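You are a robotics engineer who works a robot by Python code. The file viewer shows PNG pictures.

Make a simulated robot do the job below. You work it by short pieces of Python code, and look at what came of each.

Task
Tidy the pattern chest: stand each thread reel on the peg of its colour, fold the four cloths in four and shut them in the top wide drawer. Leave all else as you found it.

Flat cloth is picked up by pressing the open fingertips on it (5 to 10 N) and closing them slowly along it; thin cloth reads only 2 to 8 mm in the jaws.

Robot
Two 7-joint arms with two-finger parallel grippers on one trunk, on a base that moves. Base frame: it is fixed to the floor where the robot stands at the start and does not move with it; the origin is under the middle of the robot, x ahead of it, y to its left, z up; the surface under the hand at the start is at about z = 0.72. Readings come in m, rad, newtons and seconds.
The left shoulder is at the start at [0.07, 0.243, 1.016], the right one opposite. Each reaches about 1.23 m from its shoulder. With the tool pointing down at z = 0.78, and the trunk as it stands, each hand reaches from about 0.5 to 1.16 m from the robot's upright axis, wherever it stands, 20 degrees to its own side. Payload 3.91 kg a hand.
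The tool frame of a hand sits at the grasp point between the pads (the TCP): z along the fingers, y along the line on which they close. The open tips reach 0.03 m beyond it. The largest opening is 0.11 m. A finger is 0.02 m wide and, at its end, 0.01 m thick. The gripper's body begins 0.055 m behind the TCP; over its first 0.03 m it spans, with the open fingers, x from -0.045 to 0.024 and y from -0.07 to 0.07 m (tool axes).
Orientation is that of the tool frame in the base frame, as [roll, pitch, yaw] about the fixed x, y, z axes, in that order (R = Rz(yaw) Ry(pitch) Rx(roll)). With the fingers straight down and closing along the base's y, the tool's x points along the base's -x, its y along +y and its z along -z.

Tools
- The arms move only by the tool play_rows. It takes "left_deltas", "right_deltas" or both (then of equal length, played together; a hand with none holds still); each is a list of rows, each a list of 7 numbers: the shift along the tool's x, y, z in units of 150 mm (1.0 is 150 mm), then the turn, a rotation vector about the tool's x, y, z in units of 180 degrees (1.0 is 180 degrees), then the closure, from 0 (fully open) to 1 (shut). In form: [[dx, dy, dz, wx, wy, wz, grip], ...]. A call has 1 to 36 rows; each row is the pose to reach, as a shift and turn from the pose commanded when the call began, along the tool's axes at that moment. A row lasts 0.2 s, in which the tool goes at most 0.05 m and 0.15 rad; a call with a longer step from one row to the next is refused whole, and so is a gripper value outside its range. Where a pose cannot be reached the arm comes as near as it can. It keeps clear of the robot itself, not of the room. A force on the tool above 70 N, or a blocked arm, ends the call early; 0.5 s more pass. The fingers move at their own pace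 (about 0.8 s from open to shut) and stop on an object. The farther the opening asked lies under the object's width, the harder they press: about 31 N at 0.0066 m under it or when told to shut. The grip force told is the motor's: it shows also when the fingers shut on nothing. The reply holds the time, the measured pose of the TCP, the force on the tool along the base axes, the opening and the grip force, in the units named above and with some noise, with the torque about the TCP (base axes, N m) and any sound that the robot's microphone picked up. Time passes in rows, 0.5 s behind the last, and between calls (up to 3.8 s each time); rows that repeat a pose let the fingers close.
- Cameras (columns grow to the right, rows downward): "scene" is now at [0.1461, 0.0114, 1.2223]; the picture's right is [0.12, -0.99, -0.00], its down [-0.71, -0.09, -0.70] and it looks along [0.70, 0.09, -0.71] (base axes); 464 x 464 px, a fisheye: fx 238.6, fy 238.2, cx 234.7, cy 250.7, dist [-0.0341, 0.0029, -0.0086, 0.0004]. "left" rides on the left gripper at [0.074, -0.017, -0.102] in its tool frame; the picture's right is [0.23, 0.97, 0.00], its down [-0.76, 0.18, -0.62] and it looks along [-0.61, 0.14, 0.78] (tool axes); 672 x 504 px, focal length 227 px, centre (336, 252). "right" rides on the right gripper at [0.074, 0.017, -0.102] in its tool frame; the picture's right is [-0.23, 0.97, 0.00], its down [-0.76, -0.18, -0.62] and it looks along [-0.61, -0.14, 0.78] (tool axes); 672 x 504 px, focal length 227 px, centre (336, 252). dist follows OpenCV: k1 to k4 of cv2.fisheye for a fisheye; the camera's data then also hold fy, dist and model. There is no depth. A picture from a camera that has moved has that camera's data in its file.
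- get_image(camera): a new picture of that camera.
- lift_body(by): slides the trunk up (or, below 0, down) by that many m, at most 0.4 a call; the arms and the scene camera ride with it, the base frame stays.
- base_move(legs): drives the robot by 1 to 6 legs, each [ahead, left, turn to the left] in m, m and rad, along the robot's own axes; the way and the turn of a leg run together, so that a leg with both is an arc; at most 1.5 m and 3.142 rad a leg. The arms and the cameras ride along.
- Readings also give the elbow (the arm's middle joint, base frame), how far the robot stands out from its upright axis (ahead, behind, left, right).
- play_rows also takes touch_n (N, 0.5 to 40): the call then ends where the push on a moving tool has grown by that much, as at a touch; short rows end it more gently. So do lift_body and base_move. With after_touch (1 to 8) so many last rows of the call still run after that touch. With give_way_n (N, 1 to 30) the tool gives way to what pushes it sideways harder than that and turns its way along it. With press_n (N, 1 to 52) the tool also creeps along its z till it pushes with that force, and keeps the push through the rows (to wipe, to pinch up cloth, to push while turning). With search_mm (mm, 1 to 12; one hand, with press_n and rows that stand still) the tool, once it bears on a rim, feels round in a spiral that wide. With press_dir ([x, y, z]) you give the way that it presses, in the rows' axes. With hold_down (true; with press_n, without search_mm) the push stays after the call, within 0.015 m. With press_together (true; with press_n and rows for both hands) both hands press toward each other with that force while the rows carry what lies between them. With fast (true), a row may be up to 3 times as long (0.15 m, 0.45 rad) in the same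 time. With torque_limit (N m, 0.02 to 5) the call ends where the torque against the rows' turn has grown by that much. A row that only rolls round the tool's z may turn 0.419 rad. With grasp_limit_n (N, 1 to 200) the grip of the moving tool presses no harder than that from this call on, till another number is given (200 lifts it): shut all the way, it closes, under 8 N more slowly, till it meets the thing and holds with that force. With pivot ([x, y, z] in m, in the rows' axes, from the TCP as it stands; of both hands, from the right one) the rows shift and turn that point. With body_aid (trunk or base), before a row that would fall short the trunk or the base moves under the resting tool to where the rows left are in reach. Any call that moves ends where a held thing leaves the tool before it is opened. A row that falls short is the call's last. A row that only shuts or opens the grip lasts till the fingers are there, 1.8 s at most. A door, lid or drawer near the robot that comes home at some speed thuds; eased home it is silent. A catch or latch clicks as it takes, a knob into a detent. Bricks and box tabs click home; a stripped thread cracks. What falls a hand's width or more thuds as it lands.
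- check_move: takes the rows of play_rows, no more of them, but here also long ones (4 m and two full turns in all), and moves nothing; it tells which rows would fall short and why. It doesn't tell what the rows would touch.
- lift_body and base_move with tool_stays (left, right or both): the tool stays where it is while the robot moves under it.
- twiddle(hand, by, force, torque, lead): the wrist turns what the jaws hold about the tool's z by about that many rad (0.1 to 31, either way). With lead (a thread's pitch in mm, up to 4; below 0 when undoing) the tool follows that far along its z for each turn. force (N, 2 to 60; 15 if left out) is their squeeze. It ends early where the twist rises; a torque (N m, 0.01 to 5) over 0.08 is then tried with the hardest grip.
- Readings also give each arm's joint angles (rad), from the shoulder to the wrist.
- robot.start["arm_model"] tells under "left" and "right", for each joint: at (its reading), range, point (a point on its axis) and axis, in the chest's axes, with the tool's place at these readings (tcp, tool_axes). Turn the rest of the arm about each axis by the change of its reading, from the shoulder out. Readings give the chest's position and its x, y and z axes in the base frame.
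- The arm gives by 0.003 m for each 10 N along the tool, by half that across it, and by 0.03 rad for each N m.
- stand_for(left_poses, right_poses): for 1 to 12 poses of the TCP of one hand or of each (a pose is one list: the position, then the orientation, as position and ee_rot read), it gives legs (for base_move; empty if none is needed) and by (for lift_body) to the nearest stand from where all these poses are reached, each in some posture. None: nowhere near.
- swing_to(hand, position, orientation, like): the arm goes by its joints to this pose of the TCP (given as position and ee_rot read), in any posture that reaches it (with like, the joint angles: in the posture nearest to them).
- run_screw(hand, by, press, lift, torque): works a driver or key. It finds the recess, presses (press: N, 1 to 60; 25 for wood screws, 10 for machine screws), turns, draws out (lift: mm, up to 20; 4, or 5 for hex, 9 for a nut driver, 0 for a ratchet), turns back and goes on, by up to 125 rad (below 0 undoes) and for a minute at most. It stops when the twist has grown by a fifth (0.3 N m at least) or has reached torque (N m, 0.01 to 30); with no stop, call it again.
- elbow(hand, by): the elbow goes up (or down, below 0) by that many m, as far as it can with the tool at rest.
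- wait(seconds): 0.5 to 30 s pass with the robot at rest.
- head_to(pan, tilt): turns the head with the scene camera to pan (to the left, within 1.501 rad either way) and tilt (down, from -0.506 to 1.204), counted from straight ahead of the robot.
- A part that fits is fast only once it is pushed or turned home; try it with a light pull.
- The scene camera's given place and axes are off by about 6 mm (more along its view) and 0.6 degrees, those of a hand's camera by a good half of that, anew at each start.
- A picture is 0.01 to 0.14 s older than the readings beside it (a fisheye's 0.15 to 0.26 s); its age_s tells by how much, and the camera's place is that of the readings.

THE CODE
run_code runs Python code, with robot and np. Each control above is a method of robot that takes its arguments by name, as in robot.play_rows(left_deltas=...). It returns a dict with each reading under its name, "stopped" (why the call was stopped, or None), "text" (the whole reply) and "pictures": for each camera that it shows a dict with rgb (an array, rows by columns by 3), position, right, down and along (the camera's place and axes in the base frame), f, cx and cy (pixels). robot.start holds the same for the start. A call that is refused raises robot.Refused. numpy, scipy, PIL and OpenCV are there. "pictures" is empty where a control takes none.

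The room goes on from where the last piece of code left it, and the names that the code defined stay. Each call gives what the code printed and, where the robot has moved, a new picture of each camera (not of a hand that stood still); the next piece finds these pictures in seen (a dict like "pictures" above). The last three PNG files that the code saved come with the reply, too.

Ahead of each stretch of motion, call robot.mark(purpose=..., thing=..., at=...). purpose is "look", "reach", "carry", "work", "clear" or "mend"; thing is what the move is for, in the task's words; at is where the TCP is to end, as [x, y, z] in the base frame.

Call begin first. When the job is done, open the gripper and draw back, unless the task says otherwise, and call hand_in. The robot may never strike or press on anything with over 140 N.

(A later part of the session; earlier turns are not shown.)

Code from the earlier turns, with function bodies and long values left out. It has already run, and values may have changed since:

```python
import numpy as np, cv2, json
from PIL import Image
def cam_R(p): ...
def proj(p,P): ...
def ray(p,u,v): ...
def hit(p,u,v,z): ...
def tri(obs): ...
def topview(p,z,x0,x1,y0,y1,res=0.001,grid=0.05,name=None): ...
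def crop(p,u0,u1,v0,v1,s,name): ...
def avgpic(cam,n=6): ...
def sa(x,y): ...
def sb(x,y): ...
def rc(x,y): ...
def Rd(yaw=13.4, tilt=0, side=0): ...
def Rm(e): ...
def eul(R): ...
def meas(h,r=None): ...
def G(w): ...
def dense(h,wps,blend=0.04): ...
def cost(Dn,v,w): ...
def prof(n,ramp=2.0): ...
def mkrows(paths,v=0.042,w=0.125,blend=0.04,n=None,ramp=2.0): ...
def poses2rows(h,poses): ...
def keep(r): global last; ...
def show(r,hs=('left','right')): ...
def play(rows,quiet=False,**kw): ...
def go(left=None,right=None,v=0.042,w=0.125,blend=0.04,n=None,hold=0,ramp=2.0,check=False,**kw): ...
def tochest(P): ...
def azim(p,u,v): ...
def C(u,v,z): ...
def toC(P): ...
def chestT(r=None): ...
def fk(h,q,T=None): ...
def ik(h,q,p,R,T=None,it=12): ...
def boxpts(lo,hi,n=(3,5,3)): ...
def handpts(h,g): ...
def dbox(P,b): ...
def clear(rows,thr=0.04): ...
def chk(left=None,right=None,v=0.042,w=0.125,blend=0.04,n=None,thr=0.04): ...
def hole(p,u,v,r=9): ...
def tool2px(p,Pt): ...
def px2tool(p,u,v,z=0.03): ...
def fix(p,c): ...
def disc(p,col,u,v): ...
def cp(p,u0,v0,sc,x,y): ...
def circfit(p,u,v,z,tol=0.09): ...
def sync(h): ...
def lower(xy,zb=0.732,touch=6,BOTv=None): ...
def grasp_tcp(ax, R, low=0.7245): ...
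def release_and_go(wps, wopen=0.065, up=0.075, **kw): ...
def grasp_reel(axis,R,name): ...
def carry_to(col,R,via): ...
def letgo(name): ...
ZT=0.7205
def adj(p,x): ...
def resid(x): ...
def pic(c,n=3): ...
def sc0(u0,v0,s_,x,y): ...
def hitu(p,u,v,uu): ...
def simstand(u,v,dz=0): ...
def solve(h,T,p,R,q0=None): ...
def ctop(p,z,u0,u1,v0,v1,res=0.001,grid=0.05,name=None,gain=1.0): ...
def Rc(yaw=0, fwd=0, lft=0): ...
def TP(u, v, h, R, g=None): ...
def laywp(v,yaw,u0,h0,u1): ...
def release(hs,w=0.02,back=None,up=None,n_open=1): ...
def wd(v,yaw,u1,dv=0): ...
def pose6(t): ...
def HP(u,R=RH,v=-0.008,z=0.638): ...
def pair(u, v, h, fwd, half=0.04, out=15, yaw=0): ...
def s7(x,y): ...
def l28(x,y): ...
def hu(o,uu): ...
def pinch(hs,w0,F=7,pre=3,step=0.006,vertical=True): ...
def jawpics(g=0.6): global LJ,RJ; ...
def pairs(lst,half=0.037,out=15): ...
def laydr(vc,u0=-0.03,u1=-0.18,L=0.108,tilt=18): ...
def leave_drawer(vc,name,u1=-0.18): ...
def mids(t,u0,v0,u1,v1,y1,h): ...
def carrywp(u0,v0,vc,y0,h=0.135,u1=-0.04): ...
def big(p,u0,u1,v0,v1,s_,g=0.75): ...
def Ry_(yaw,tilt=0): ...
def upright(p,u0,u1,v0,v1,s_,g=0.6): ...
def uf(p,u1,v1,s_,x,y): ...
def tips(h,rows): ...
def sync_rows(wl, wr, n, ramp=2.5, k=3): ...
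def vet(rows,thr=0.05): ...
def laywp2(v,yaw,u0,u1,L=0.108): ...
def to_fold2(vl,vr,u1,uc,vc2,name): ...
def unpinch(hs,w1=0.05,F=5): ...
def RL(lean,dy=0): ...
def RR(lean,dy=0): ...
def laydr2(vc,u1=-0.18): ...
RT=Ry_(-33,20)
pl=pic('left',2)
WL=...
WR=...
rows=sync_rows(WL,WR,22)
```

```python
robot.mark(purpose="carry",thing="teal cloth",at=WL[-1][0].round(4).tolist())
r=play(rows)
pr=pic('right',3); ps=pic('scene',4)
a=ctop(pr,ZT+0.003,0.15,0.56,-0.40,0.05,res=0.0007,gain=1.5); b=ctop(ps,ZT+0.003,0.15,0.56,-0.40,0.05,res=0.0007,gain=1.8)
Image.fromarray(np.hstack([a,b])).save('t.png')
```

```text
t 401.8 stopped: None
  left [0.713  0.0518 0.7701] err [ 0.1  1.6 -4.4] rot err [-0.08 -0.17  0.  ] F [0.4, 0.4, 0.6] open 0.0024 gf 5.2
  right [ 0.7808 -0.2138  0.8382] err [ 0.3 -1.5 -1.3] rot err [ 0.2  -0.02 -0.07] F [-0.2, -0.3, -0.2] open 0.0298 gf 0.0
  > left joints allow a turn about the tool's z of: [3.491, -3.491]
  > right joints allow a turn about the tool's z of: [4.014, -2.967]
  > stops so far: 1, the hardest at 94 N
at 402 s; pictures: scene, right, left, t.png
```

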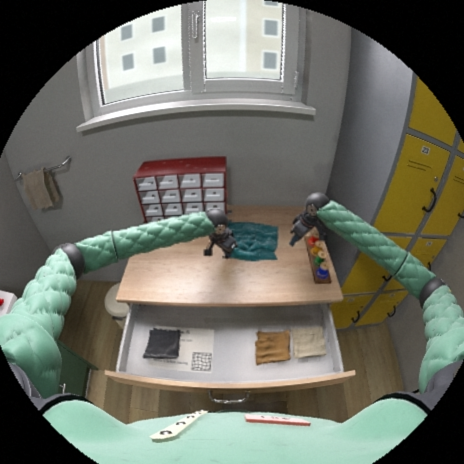

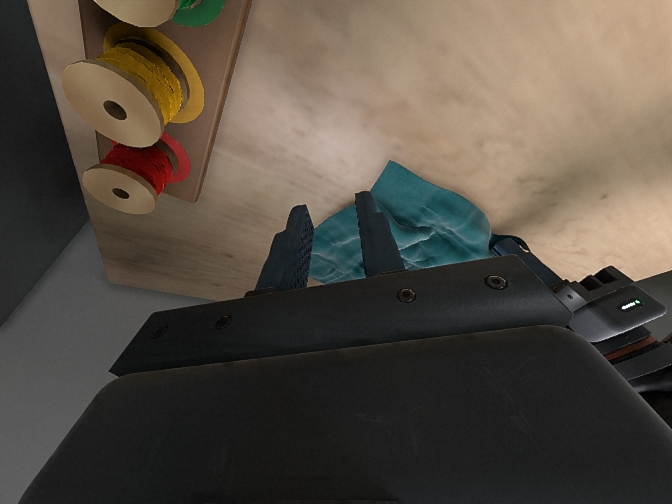

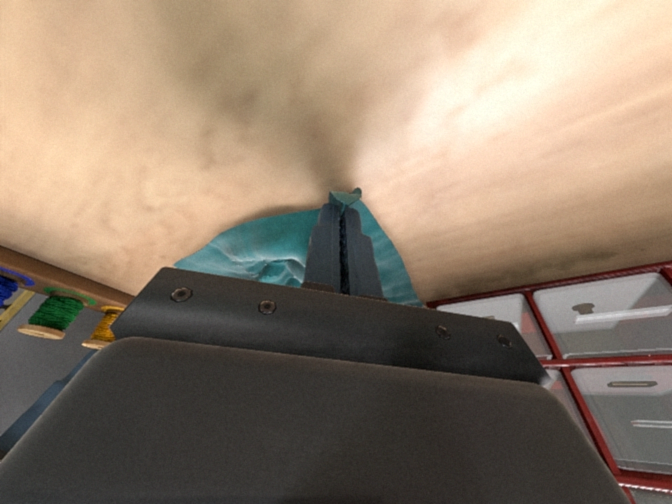

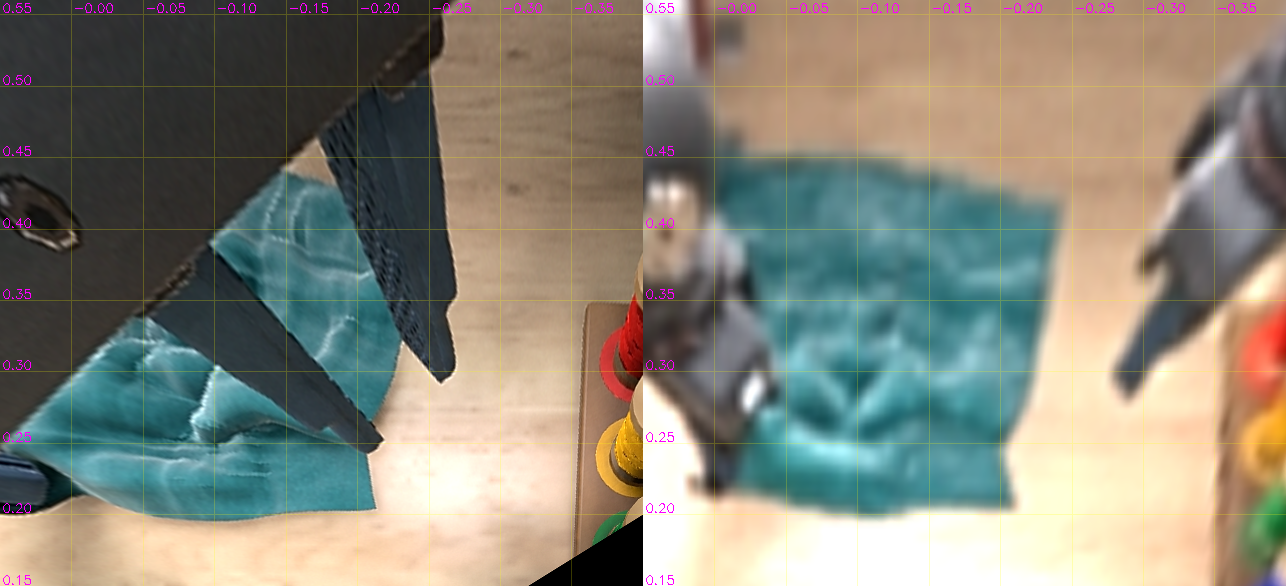

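```python
sync('right'); RT2=Ry_(49,15)
WR=[TP(0.225,-0.195,0.05,RT2,G(0.028)),TP(0.227,-0.182,0.009,RT2,G(0.028))]
chk(right=WR,v=0.025,thr=0.04,blend=0.03)
robot.mark(purpose="reach",thing="teal cloth",at=WR[-1][0].round(4).tolist())
r=go(right=WR,v=0.025,blend=0.03)
pr=pic('right',2); ctop(pr,ZT+0.002,0.17,0.30,-0.26,-0.10,res=0.0002,grid=0.02,gain=1.5,name='t.png')
```

```text
8 rows: every row is in reach
   right end q [ 0.82  0.63 -1.07  1.58  1.   -1.31 -0.06] elbow [ 0.461 -0.581  0.962]
  close: {('right', 'fing', 'chest'): (0.006, 7)}
t 403.8 stopped: None
  right [ 0.7677 -0.1254  0.7586] err [ 0.3 -0.1  0.1] rot err [ 0.    0.22 -0.32] F [-0.3, 0.1, -0.1] open 0.0298 gf 0.0
  > right joints allow a turn about the tool's z of: [3.84, -3.142]
  > stops so far: 1, the hardest at 94 N
at 404 s; pictures: scene, right, t.png
```

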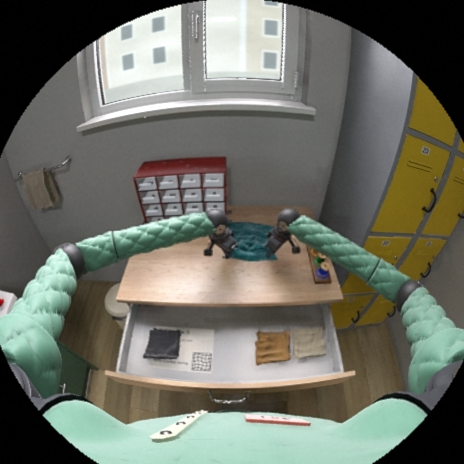

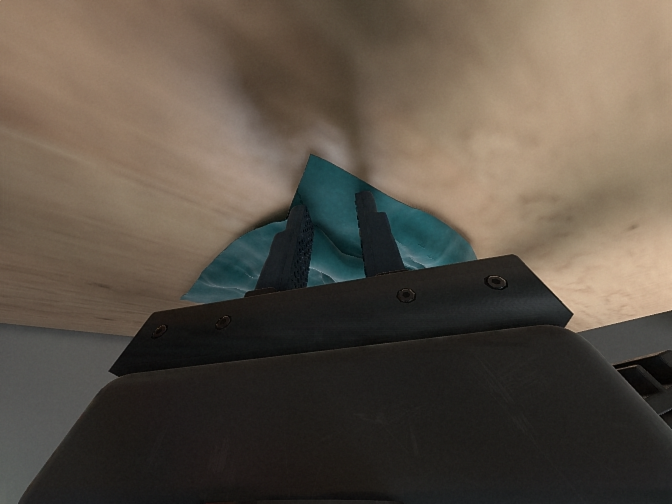

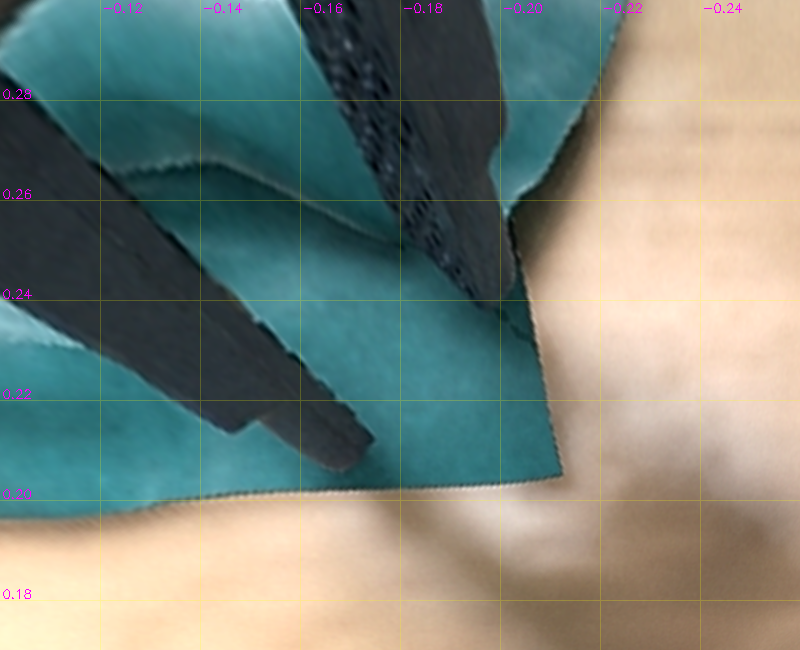

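```python
r=pinch(['right'],0.028,F=7,step=0.005)
pr=pic('right',2); Image.fromarray(big(pr,230,430,120,290,5,0.6)).save('s.png')
```

```text
t 411.4 stopped: None
  right [ 0.7681 -0.1251  0.7529] err [0. 0. 0.] rot err [ 0.25  0.09 -0.32] F [-1.2, 0.6, 6.6] open 0.0024 gf 3.6
  > right joints allow a turn about the tool's z of: [3.84, -3.142]
  > stops so far: 1, the hardest at 94 N
at 411 s; pictures: scene, right, s.png
```

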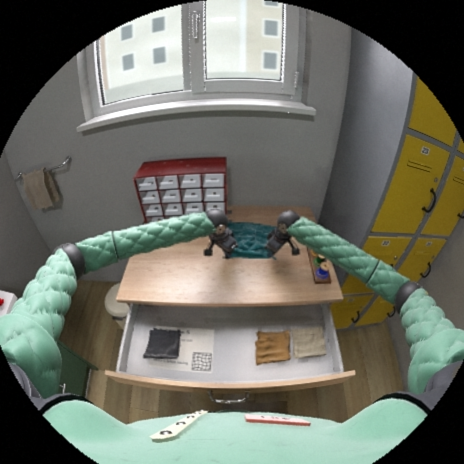

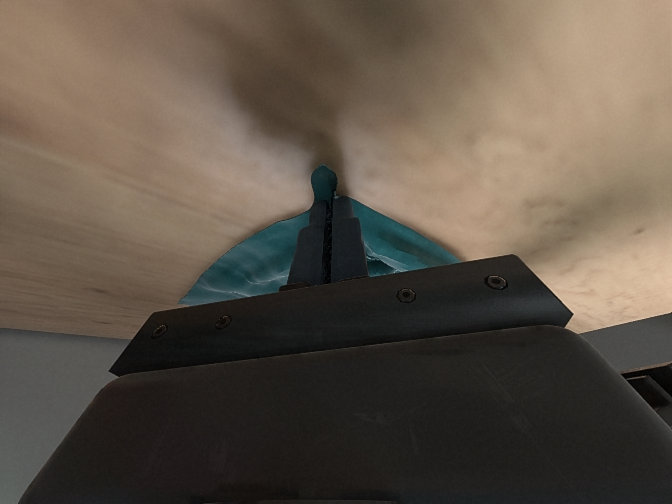

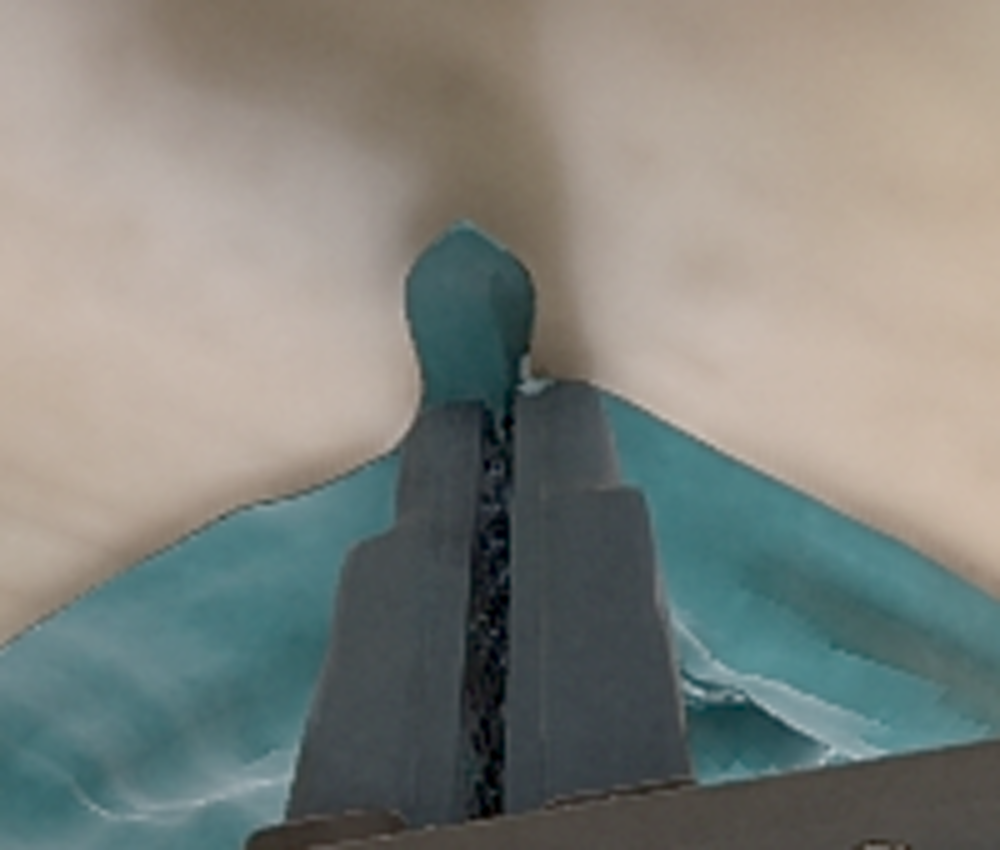

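```python
for h in('left','right'): sync(h)
WL=[TP(0.218,-0.018,0.07,Ry_(-45,14)),TP(0.215,-0.042,0.17,Ry_(-45,10))]
WR=[TP(0.224,-0.194,0.065,Ry_(47,14)),TP(0.215,-0.226,0.17,Ry_(45,10))]
rows=sync_rows(WL,WR,10); vet(rows,0.04)
robot.mark(purpose="work",thing="teal cloth",at=TP(0.075,-0.042,0.008,Ry_(-45,20))[0].round(4).tolist())
r=play(rows)
ps=pic('scene',3); Image.fromarray(big(ps,200,320,195,285,8,0.6)).save('s.png')
```

```text
every row is in reach
   left end q [ 1.24  0.46 -1.42  1.63  1.22 -1.43  0.36] elbow [0.36  0.408 1.107]
   right end q [ 0.96  0.72 -1.01  1.73  1.13 -1.58  0.05] elbow [ 0.485 -0.615  1.031]
  close: {('left', 'fing', 'chest'): (0.021, 0), ('right', 'fing', 'chest'): (0.005, 0)}
  tip spacing [0.175 0.175 0.175 0.176 0.177 0.179 0.181 0.182 0.184 0.184]
t 413.8 stopped: None
  left [0.7225 0.0161 0.9202] err [ 0.1 -1.6  0.2] rot err [-0.06 -0.06 -0.12] F [0.6, -2.6, 0.4] open 0.0026 gf 5.0
  right [ 0.7664 -0.1677  0.9172] err [-0.4  0.8 -2.8] rot err [-0.13 -0.16  0.27] F [-1.2, 2.6, -0.5] open 0.0018 gf 31.3
  > left joints allow a turn about the tool's z of: [3.316, -3.142]
  > right joints allow a turn about the tool's z of: [3.316, -3.142]
  > stops so far: 1, the hardest at 94 N
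at 414 s; pictures: scene, right, left, s.png
```

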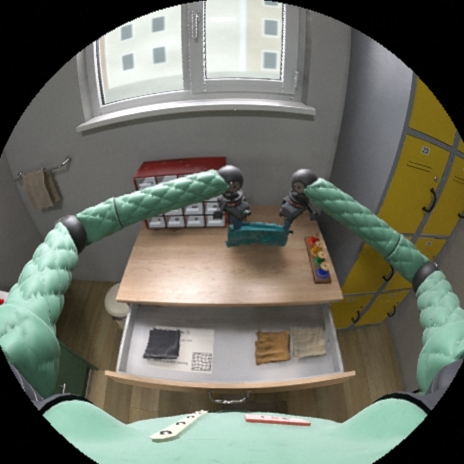

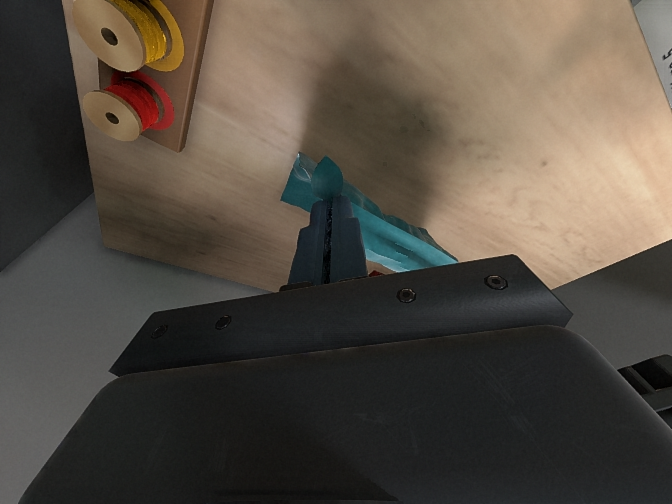

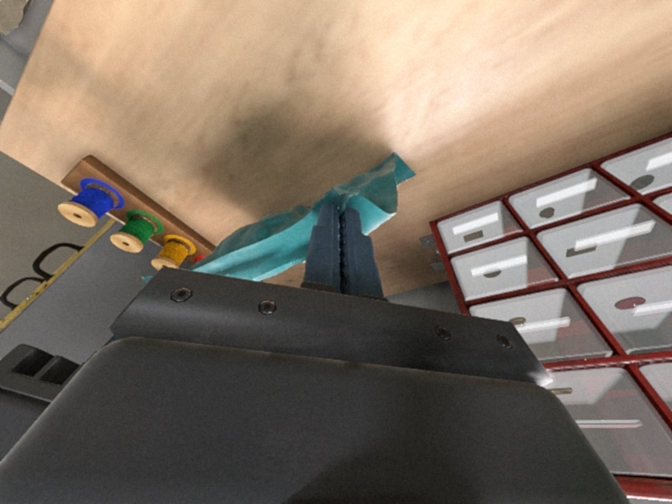

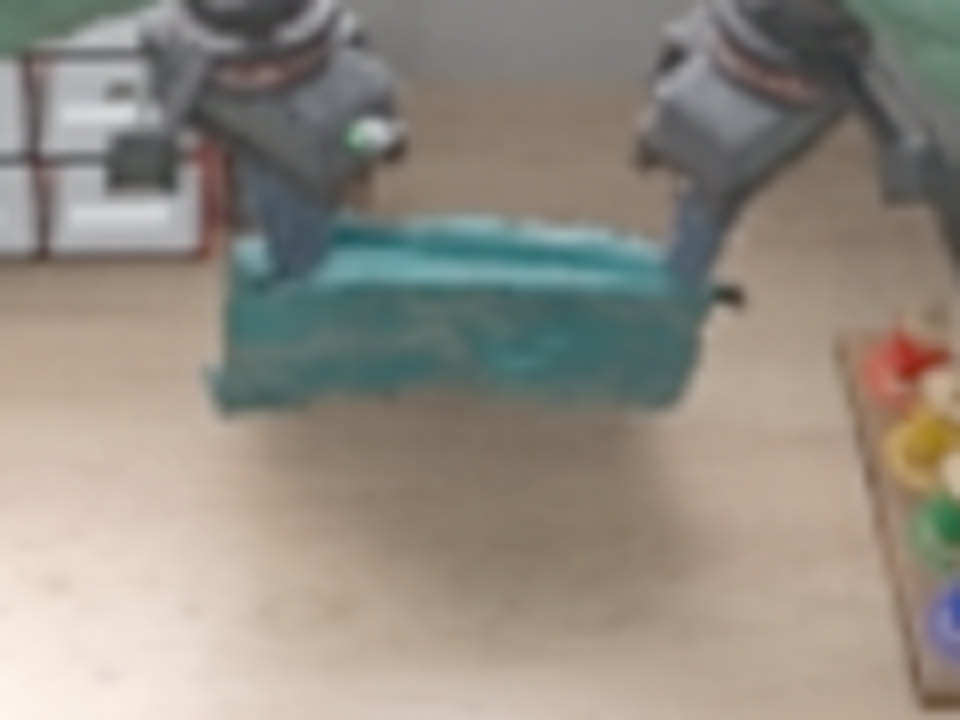

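```python
path=[(0.175,0.135,12),(0.115,0.065,17),(0.08,0.02,21),(0.066,0.010,22)]
WL=[TP(u,-0.044,h,Ry_(-45,t)) for u,h,t in path]; WR=[TP(u,-0.226,h,Ry_(45,t)) for u,h,t in path]
rows=sync_rows(WL,WR,14); vet(rows,0.04)
r=play(rows)
ps=pic('scene',5); ctop(ps,ZT+0.003,0.0,0.38,-0.34,0.06,res=0.0006,gain=1.6,name='t.png')
```

```text
every row is in reach
   left end q [ 0.97  0.59 -1.51  1.92  0.79 -1.15  0.61] elbow [0.262 0.45  1.001]
   right end q [ 0.6   0.9  -1.03  2.    0.88 -1.16  0.17] elbow [ 0.363 -0.718  0.971]
  close: {('left', 'fing', 'chest'): (0.006, 13), ('right', 'fing', 'chest'): (0.006, 13)}
  tip spacing [0.184 0.183 0.182 0.182 0.182 0.182 0.182 0.182 0.182 0.182 0.182 0.182
 0.182 0.182]
t 417.1 stopped: None
  left [ 0.573  -0.0166  0.7584] err [ 0.2 -1.   0.1] rot err [ 0.23  0.33 -0.4 ] F [0.7, -2.0, 0.5] open 0.0026 gf 4.5
  right [ 0.6188 -0.2085  0.7556] err [ 0.1 -0.4 -2.7] rot err [-0.44  0.04  0.4 ] F [-0.3, 2.3, -0.2] open 0.0018 gf 31.1
  > left joints allow a turn about the tool's z of: [4.538, -3.316]
  > right joints allow a turn about the tool's z of: [3.84, -3.84]
  > stops so far: 1, the hardest at 94 N
at 417 s; pictures: scene, right, left, t.png
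```

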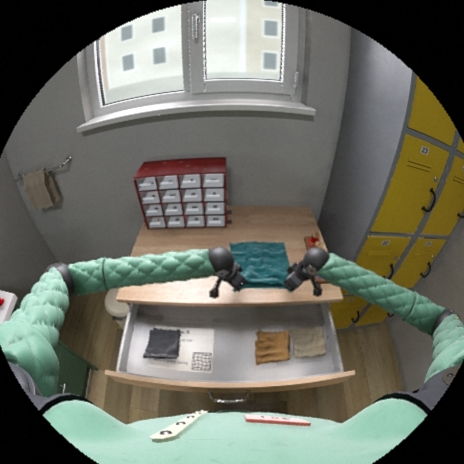

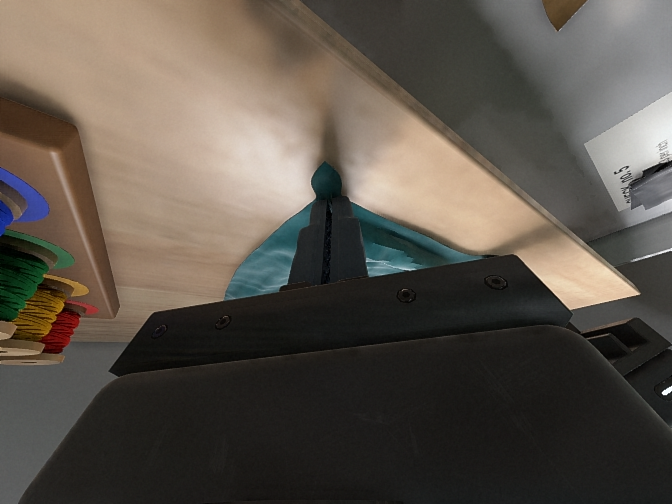

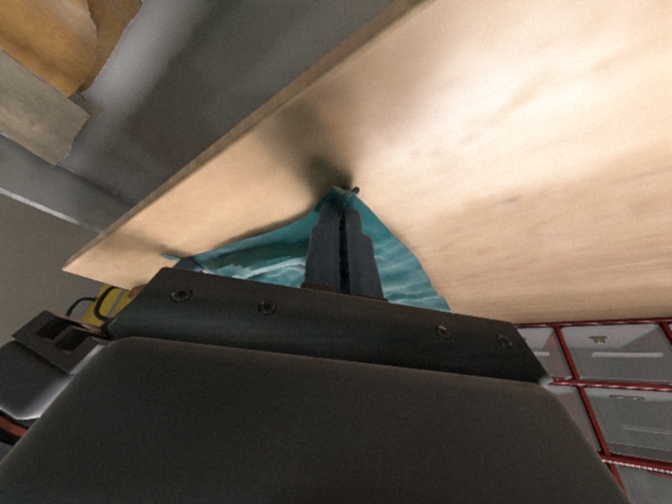

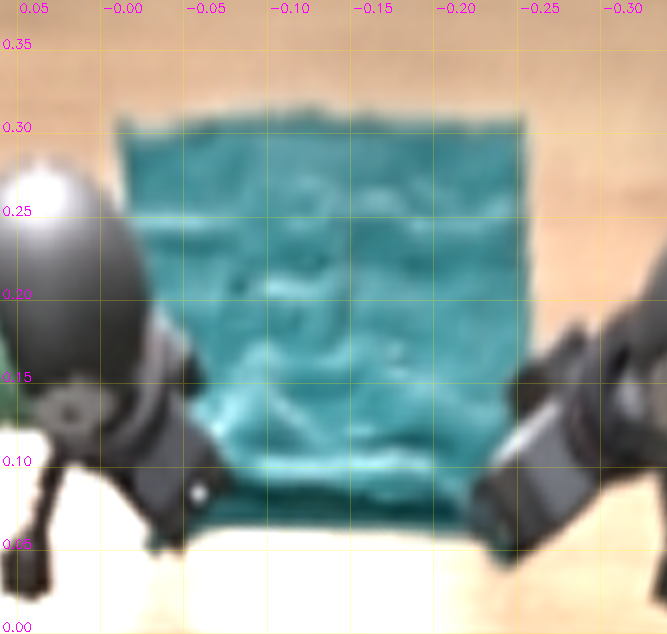

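```python
robot.mark(purpose="reach",thing="teal cloth",at=TP(0.185,-0.05,0.008,Rc(-90))[0].round(4).tolist())
release(['left','right'],0.024)
WL=[TP(0.062,-0.040,0.04,Ry_(-47,20),G(0.026)),TP(0.12,-0.04,0.072,Ry_(-70,9),G(0.04)),TP(0.182,-0.05,0.06,Rc(-90),G(0.05))]
WR=[TP(0.062,-0.230,0.04,Ry_(47,20),G(0.026)),TP(0.12,-0.23,0.072,Ry_(70,9),G(0.04)),TP(0.182,-0.222,0.06,Rc(90),G(0.05))]
rows=sync_rows(WL,WR,12); vet(rows,0.035)
print(max(np.linalg.norm(np.diff(np.vstack([np.zeros(7),q]),axis=0)[:,3:6],axis=1).max()*np.pi for q in rows.values()))
r=play(rows)
pl=pic('left',3); pr=pic('right',3); ps=pic('scene',4)
a=ctop(pl,ZT+0.003,0.01,0.35,-0.30,0.03,res=0.0006,gain=1.3); b=ctop(pr,ZT+0.003,0.01,0.35,-0.30,0.03,res=0.0006,gain=1.5)
Image.fromarray(np.hstack([a,b])).save('t.png'); ctop(ps,ZT+0.003,0.01,0.35,-0.30,0.03,res=0.0006,gain=1.6,name='s.png')
```

```text
every row is in reach
   left end q [ 1.25  0.39 -1.61  1.53  1.28 -1.4  -0.4 ] elbow [0.378 0.374 1.098]
   right end q [ 0.96  0.69 -1.2   1.66  1.11 -1.56 -0.69] elbow [ 0.486 -0.601  1.02 ]
  close: {('left', 'fing', 'chest'): (0.012, 0), ('right', 'fing', 'chest'): (0.01, 0)}
  tip spacing [0.183 0.188 0.192 0.193 0.193 0.192 0.19  0.186 0.182 0.177 0.173 0.172]
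0.11518009288257104
t 421.1 stopped: None
  left [0.6959 0.0012 0.8113] err [-0.7  1.7  0.8] rot err [-0.19 -0.43  0.48] F [-0.4, -0.1, 0.5] open 0.0494 gf 0.1
  right [ 0.7366 -0.1683  0.811 ] err [ 0.1 -0.5  0.5] rot err [ 0.37  0.18 -0.18] F [-0.3, 0.0, -0.2] open 0.0498 gf 0.1
  > left joints allow a turn about the tool's z of: [2.618, -4.014]
  > right joints allow a turn about the tool's z of: [4.014, -2.269]
  > stops so far: 1, the hardest at 94 N
at 421 s; pictures: scene, right, left, t.png, s.png
```

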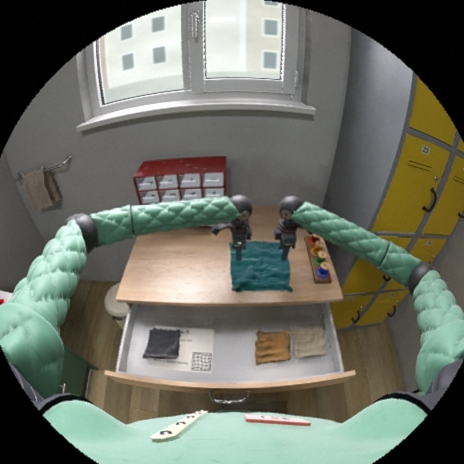

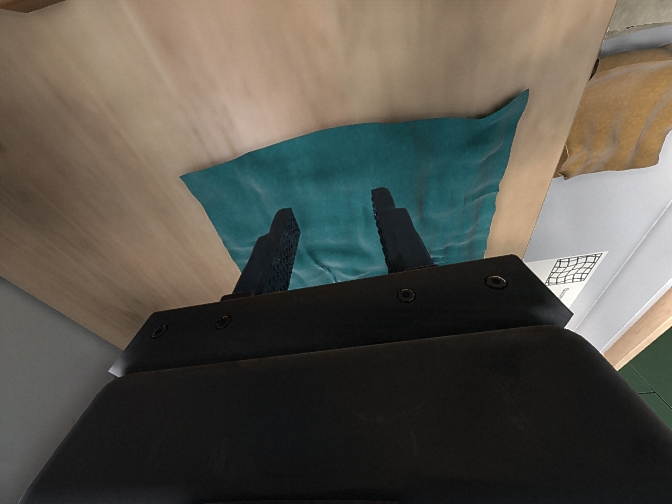

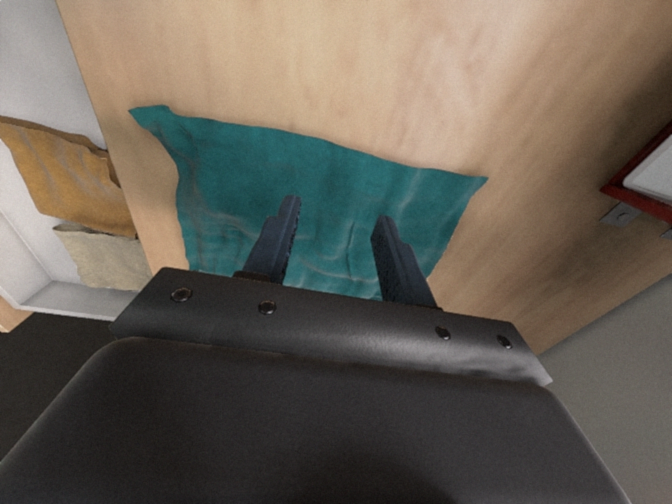

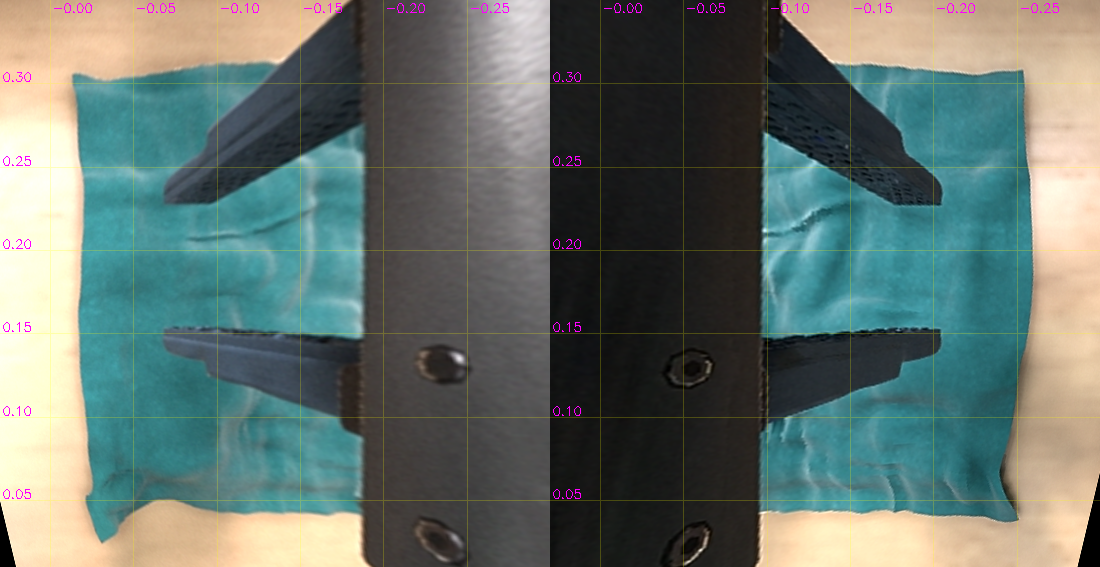

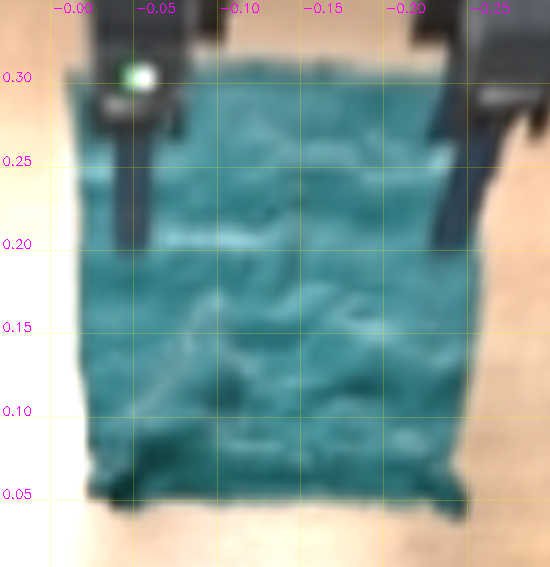

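```python
for h in('left','right'): sync(h)
r=go(left=[TP(0.180,-0.052,0.008,Rc(-90))],right=[TP(0.180,-0.222,0.008,Rc(90))],v=0.02)
robot.mark(purpose="work",thing="teal cloth",at=TP(0.18,-0.052,0.002,Rc(-90))[0].round(4).tolist())
r=pinch(['left','right'],0.05)
ps=pic('scene',4)
ctop(ps,ZT+0.003,0.0,0.38,-0.34,0.06,res=0.0006,gain=1.5,name='t.png')
jawpics()
```

```text
t 422.5 stopped: None
  left [ 0.6954 -0.0027  0.7586] err [0.2 0.2 0.1] rot err [-0.19  0.29  0.02] F [0.0, -0.1, 0.5] open 0.0494 gf 0.1
  right [ 0.7346 -0.1689  0.7585] err [ 0.1 -0.7 -0. ] rot err [-0.45 -0.32  0.23] F [-0.4, -0.2, -0.3] open 0.0498 gf 0.1
  > left joints allow a turn about the tool's z of: [2.618, -4.189]
  > right joints allow a turn about the tool's z of: [4.538, -2.269]
  > stops so far: 1, the hardest at 94 N
t 427.7 stopped: None
  left [ 0.6957 -0.0033  0.7512] err [0. 0. 0.] rot err [ 0.02 -0.09 -0.1 ] F [-1.2, -0.1, 6.4] open 0.0022 gf 31.3
  right [ 0.7348 -0.1687  0.7515] err [0. 0. 0.] rot err [-0.12 -0.   -0.12] F [-1.5, -0.1, 8.6] open 0.0022 gf 31.2
  > left joints allow a turn about the tool's z of: [2.618, -4.189]
  > right joints allow a turn about the tool's z of: [4.538, -2.269]
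  > stops so far: 1, the hardest at 94 N
at 428 s; pictures: scene, right, left, t.png, jaws.png
```

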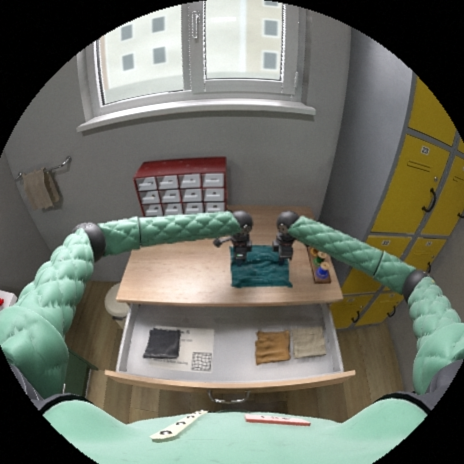

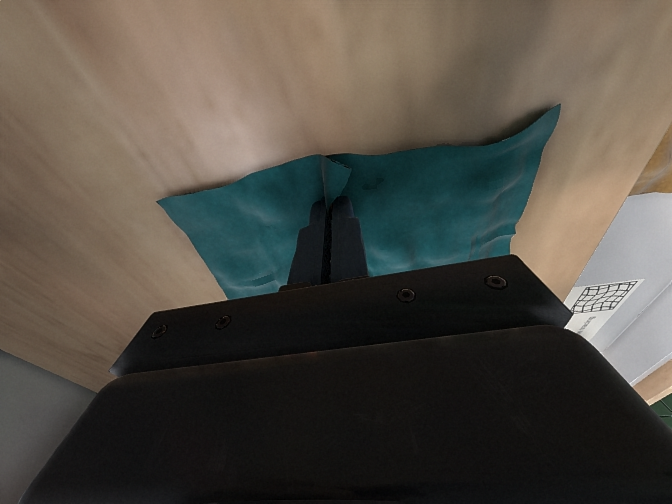

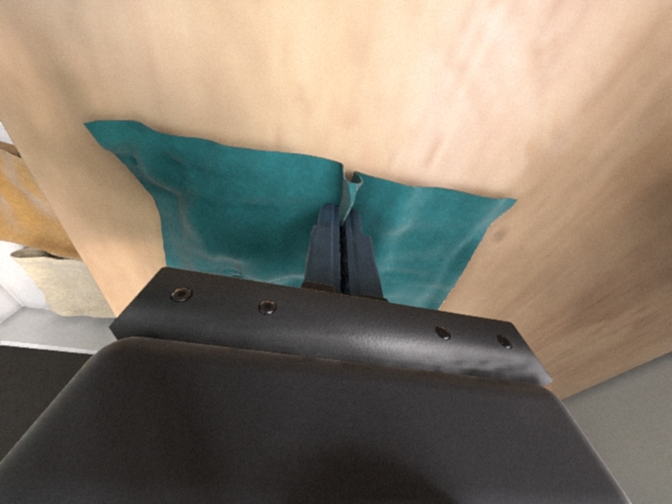

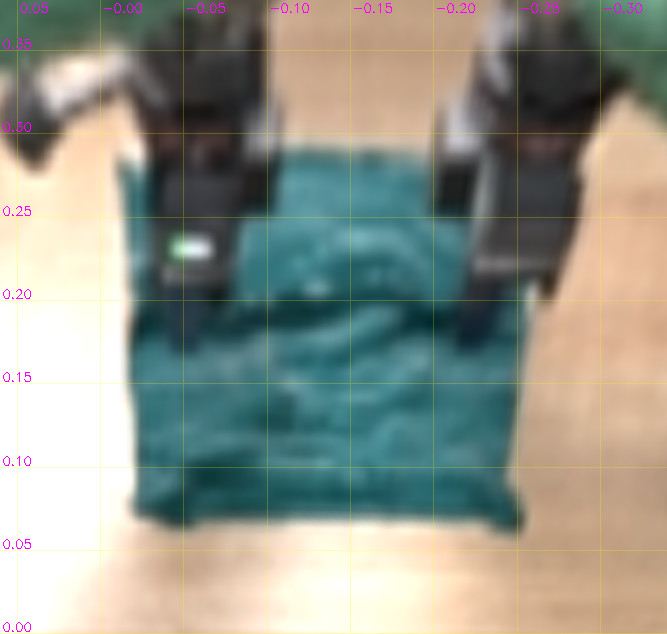

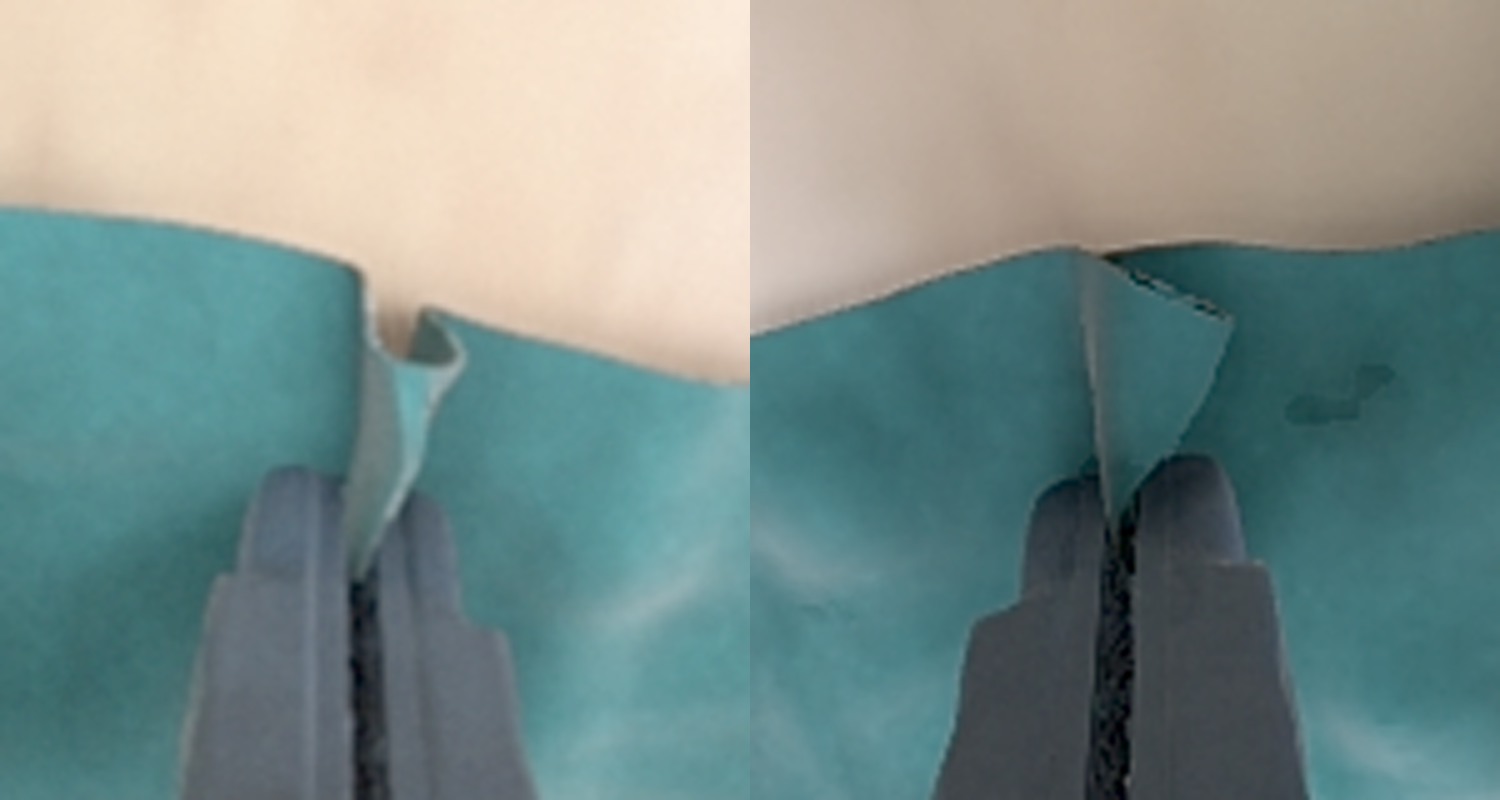

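```python
for h in('left','right'): sync(h)
WL=[TP(0.187,-0.051,0.06,Rc(-90)),TP(0.25,-0.051,0.135,Rc(-90,6))]
WR=[TP(0.187,-0.223,0.06,Rc(90)),TP(0.25,-0.224,0.135,Rc(90,6))]
rows=sync_rows(WL,WR,11); vet(rows,0.03)
robot.mark(purpose="work",thing="teal cloth",at=TP(0.08,-0.051,0.016,Rc(-90,45))[0].round(4).tolist())
r=play(rows)
pl=pic('left',1); pr=pic('right',1); ps=pic('scene',3)
Image.fromarray(np.hstack([big(pl,260,440,100,260,4,0.6),big(pr,240,420,100,260,4,0.6)])).save('t.png')
Image.fromarray(big(ps,210,320,200,280,8,0.6)).save('s.png')
```

```text
every row is in reach
   left end q [ 1.33  0.37 -1.58  1.47  1.26 -1.41 -0.44] elbow [0.397 0.367 1.14 ]
   right end q [ 1.05  0.66 -1.16  1.6   1.09 -1.58 -0.74] elbow [ 0.512 -0.581  1.051]
  close: {('left', 'fing', 'chest'): (0.004, 0), ('right', 'fing', 'chest'): (0.004, 0)}
  tip spacing [0.17  0.17  0.171 0.172 0.172 0.173 0.173 0.173 0.173 0.173 0.173]
t 430.3 stopped: None
  left [0.7607 0.0138 0.8831] err [ 0.7  0.2 -2.2] rot err [0.1  0.33 0.02] F [-0.1, 0.3, -0.1] open 0.0022 gf 31.0
  right [ 0.7997 -0.1546  0.8816] err [-0.4  0.1 -3.7] rot err [-0.13 -0.44 -0.12] F [-0.4, 0.1, -0.5] open 0.0022 gf 30.8
  > left joints allow a turn about the tool's z of: [2.443, -4.189]
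  > right joints allow a turn about the tool's z of: [4.189, -2.269]
  > stops so far: 1, the hardest at 94 N
at 431 s; pictures: scene, right, left, t.png, s.png
```

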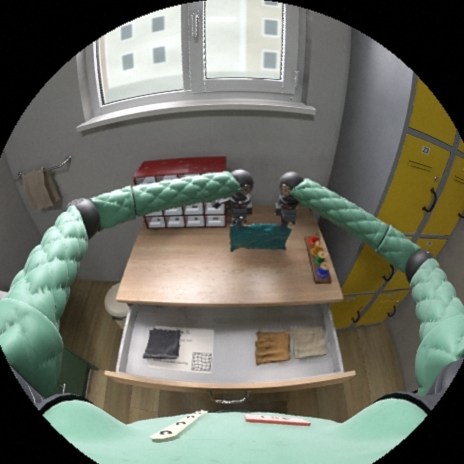

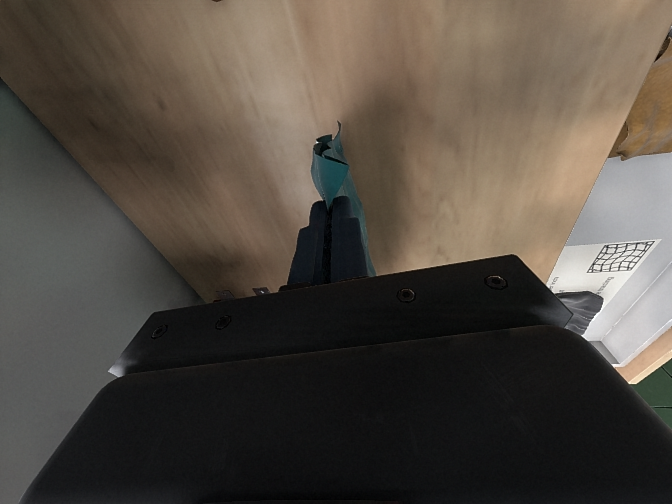

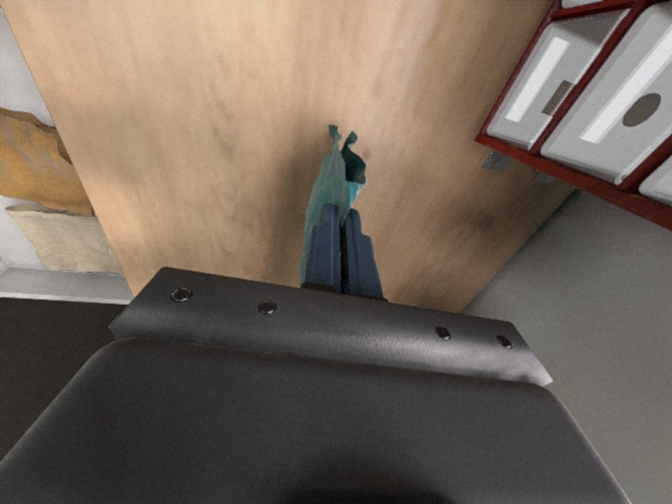

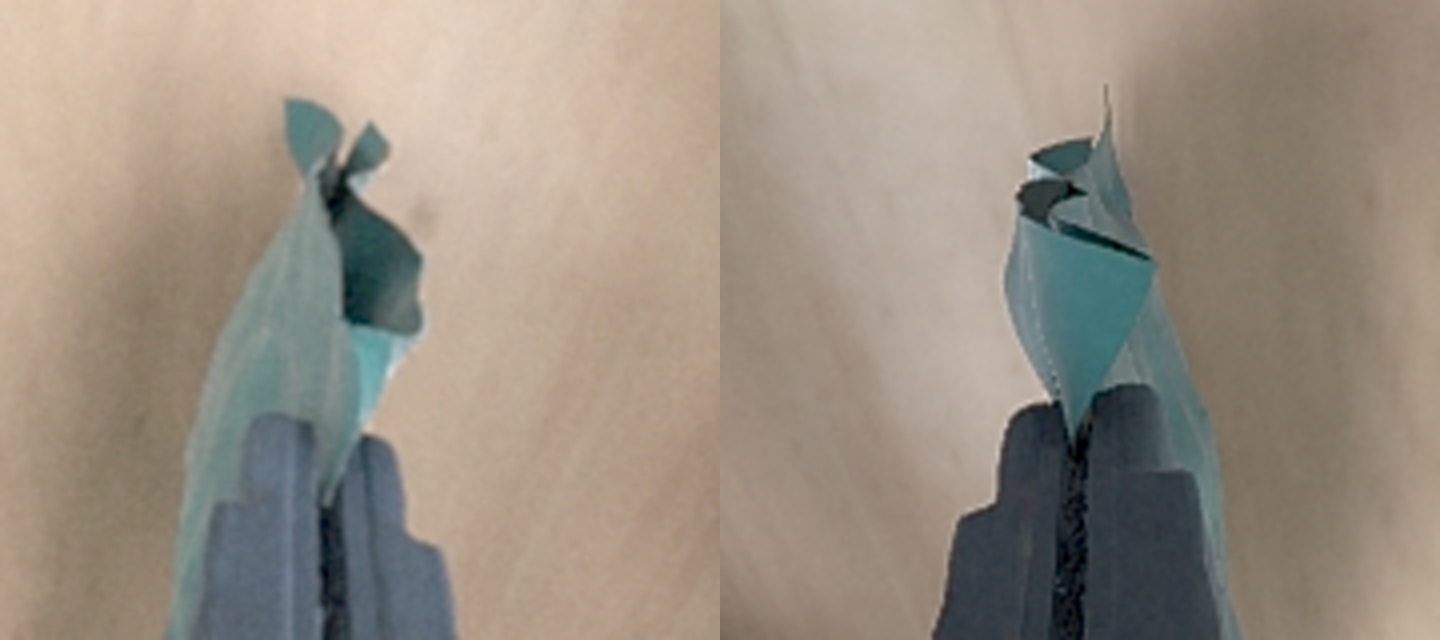

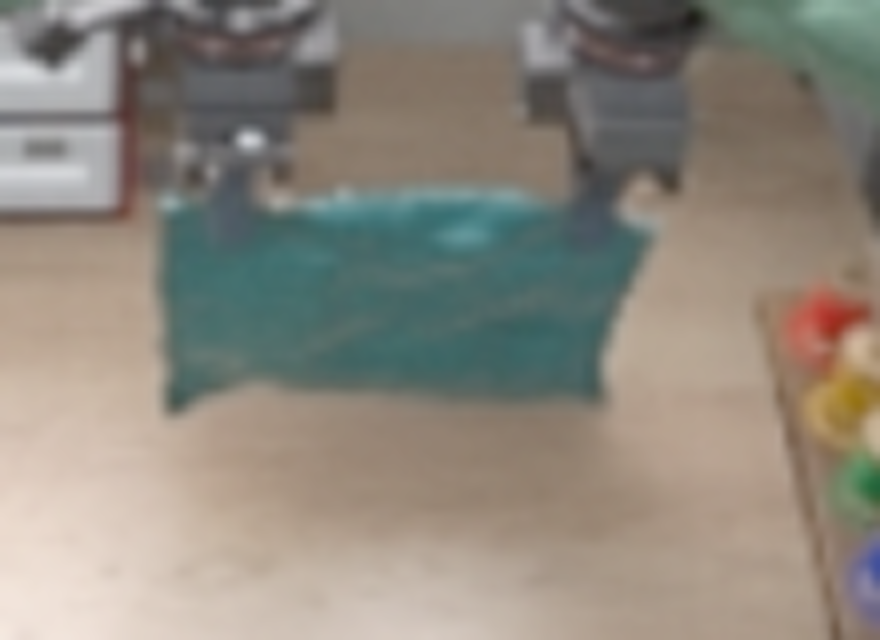

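```python
path=[(0.235,0.114,15),(0.198,0.098,26),(0.15,0.062,36),(0.10,0.023,43),(0.08,0.016,45)]
WL=[TP(u,-0.051,h,Rc(-90,t)) for u,h,t in path]; WR=[TP(u,-0.225,h,Rc(90,t)) for u,h,t in path]
rows=sync_rows(WL,WR,15); vet(rows,0.03)
r=play(rows)
pl=pic('left',2); pr=pic('right',2); ps=pic('scene',4)
a=ctop(pl,ZT+0.004,0.02,0.26,-0.32,0.02,res=0.0006,gain=1.2); b=ctop(pr,ZT+0.004,0.02,0.26,-0.32,0.02,res=0.0006,gain=1.4); c=ctop(ps,ZT+0.004,0.02,0.26,-0.32,0.02,res=0.0006,gain=1.4)
Image.fromarray(np.vstack([np.hstack([a,b]),np.hstack([c,c*0])])).save('t.png')
```

```text
every row is in reach
   left end q [ 1.13  0.47 -1.84  1.96  0.21 -1.43  0.22] elbow [0.332 0.404 1.038]
   right end q [ 0.64  0.89 -1.27  2.1   0.09 -1.2  -0.22] elbow [ 0.372 -0.711  0.971]
  close: {('left', 'fing', 'chest'): (0.007, 14), ('right', 'fing', 'chest'): (0.007, 14)}
  tip spacing [0.173 0.173 0.174 0.174 0.174 0.174 0.174 0.174 0.174 0.174 0.174 0.174
 0.174 0.174 0.174]
t 434.5 stopped: None
  left [ 0.5765 -0.03    0.7554] err [-0.5 -0.  -2.3] rot err [0.08 0.42 0.02] F [0.5, -0.1, 0.7] open 0.0022 gf 30.6
  right [ 0.6174 -0.1998  0.7536] err [ 0.1 -0.5 -4.1] rot err [ 0.04 -0.18 -0.  ] F [-0.2, 0.1, -0.6] open 0.0022 gf 30.9
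  > left joints allow a turn about the tool's z of: [3.84, -4.189]
  > right joints allow a turn about the tool's z of: [4.189, -3.665]
  > stops so far: 1, the hardest at 94 N
at 436 s; pictures: scene, right, left, t.png
```

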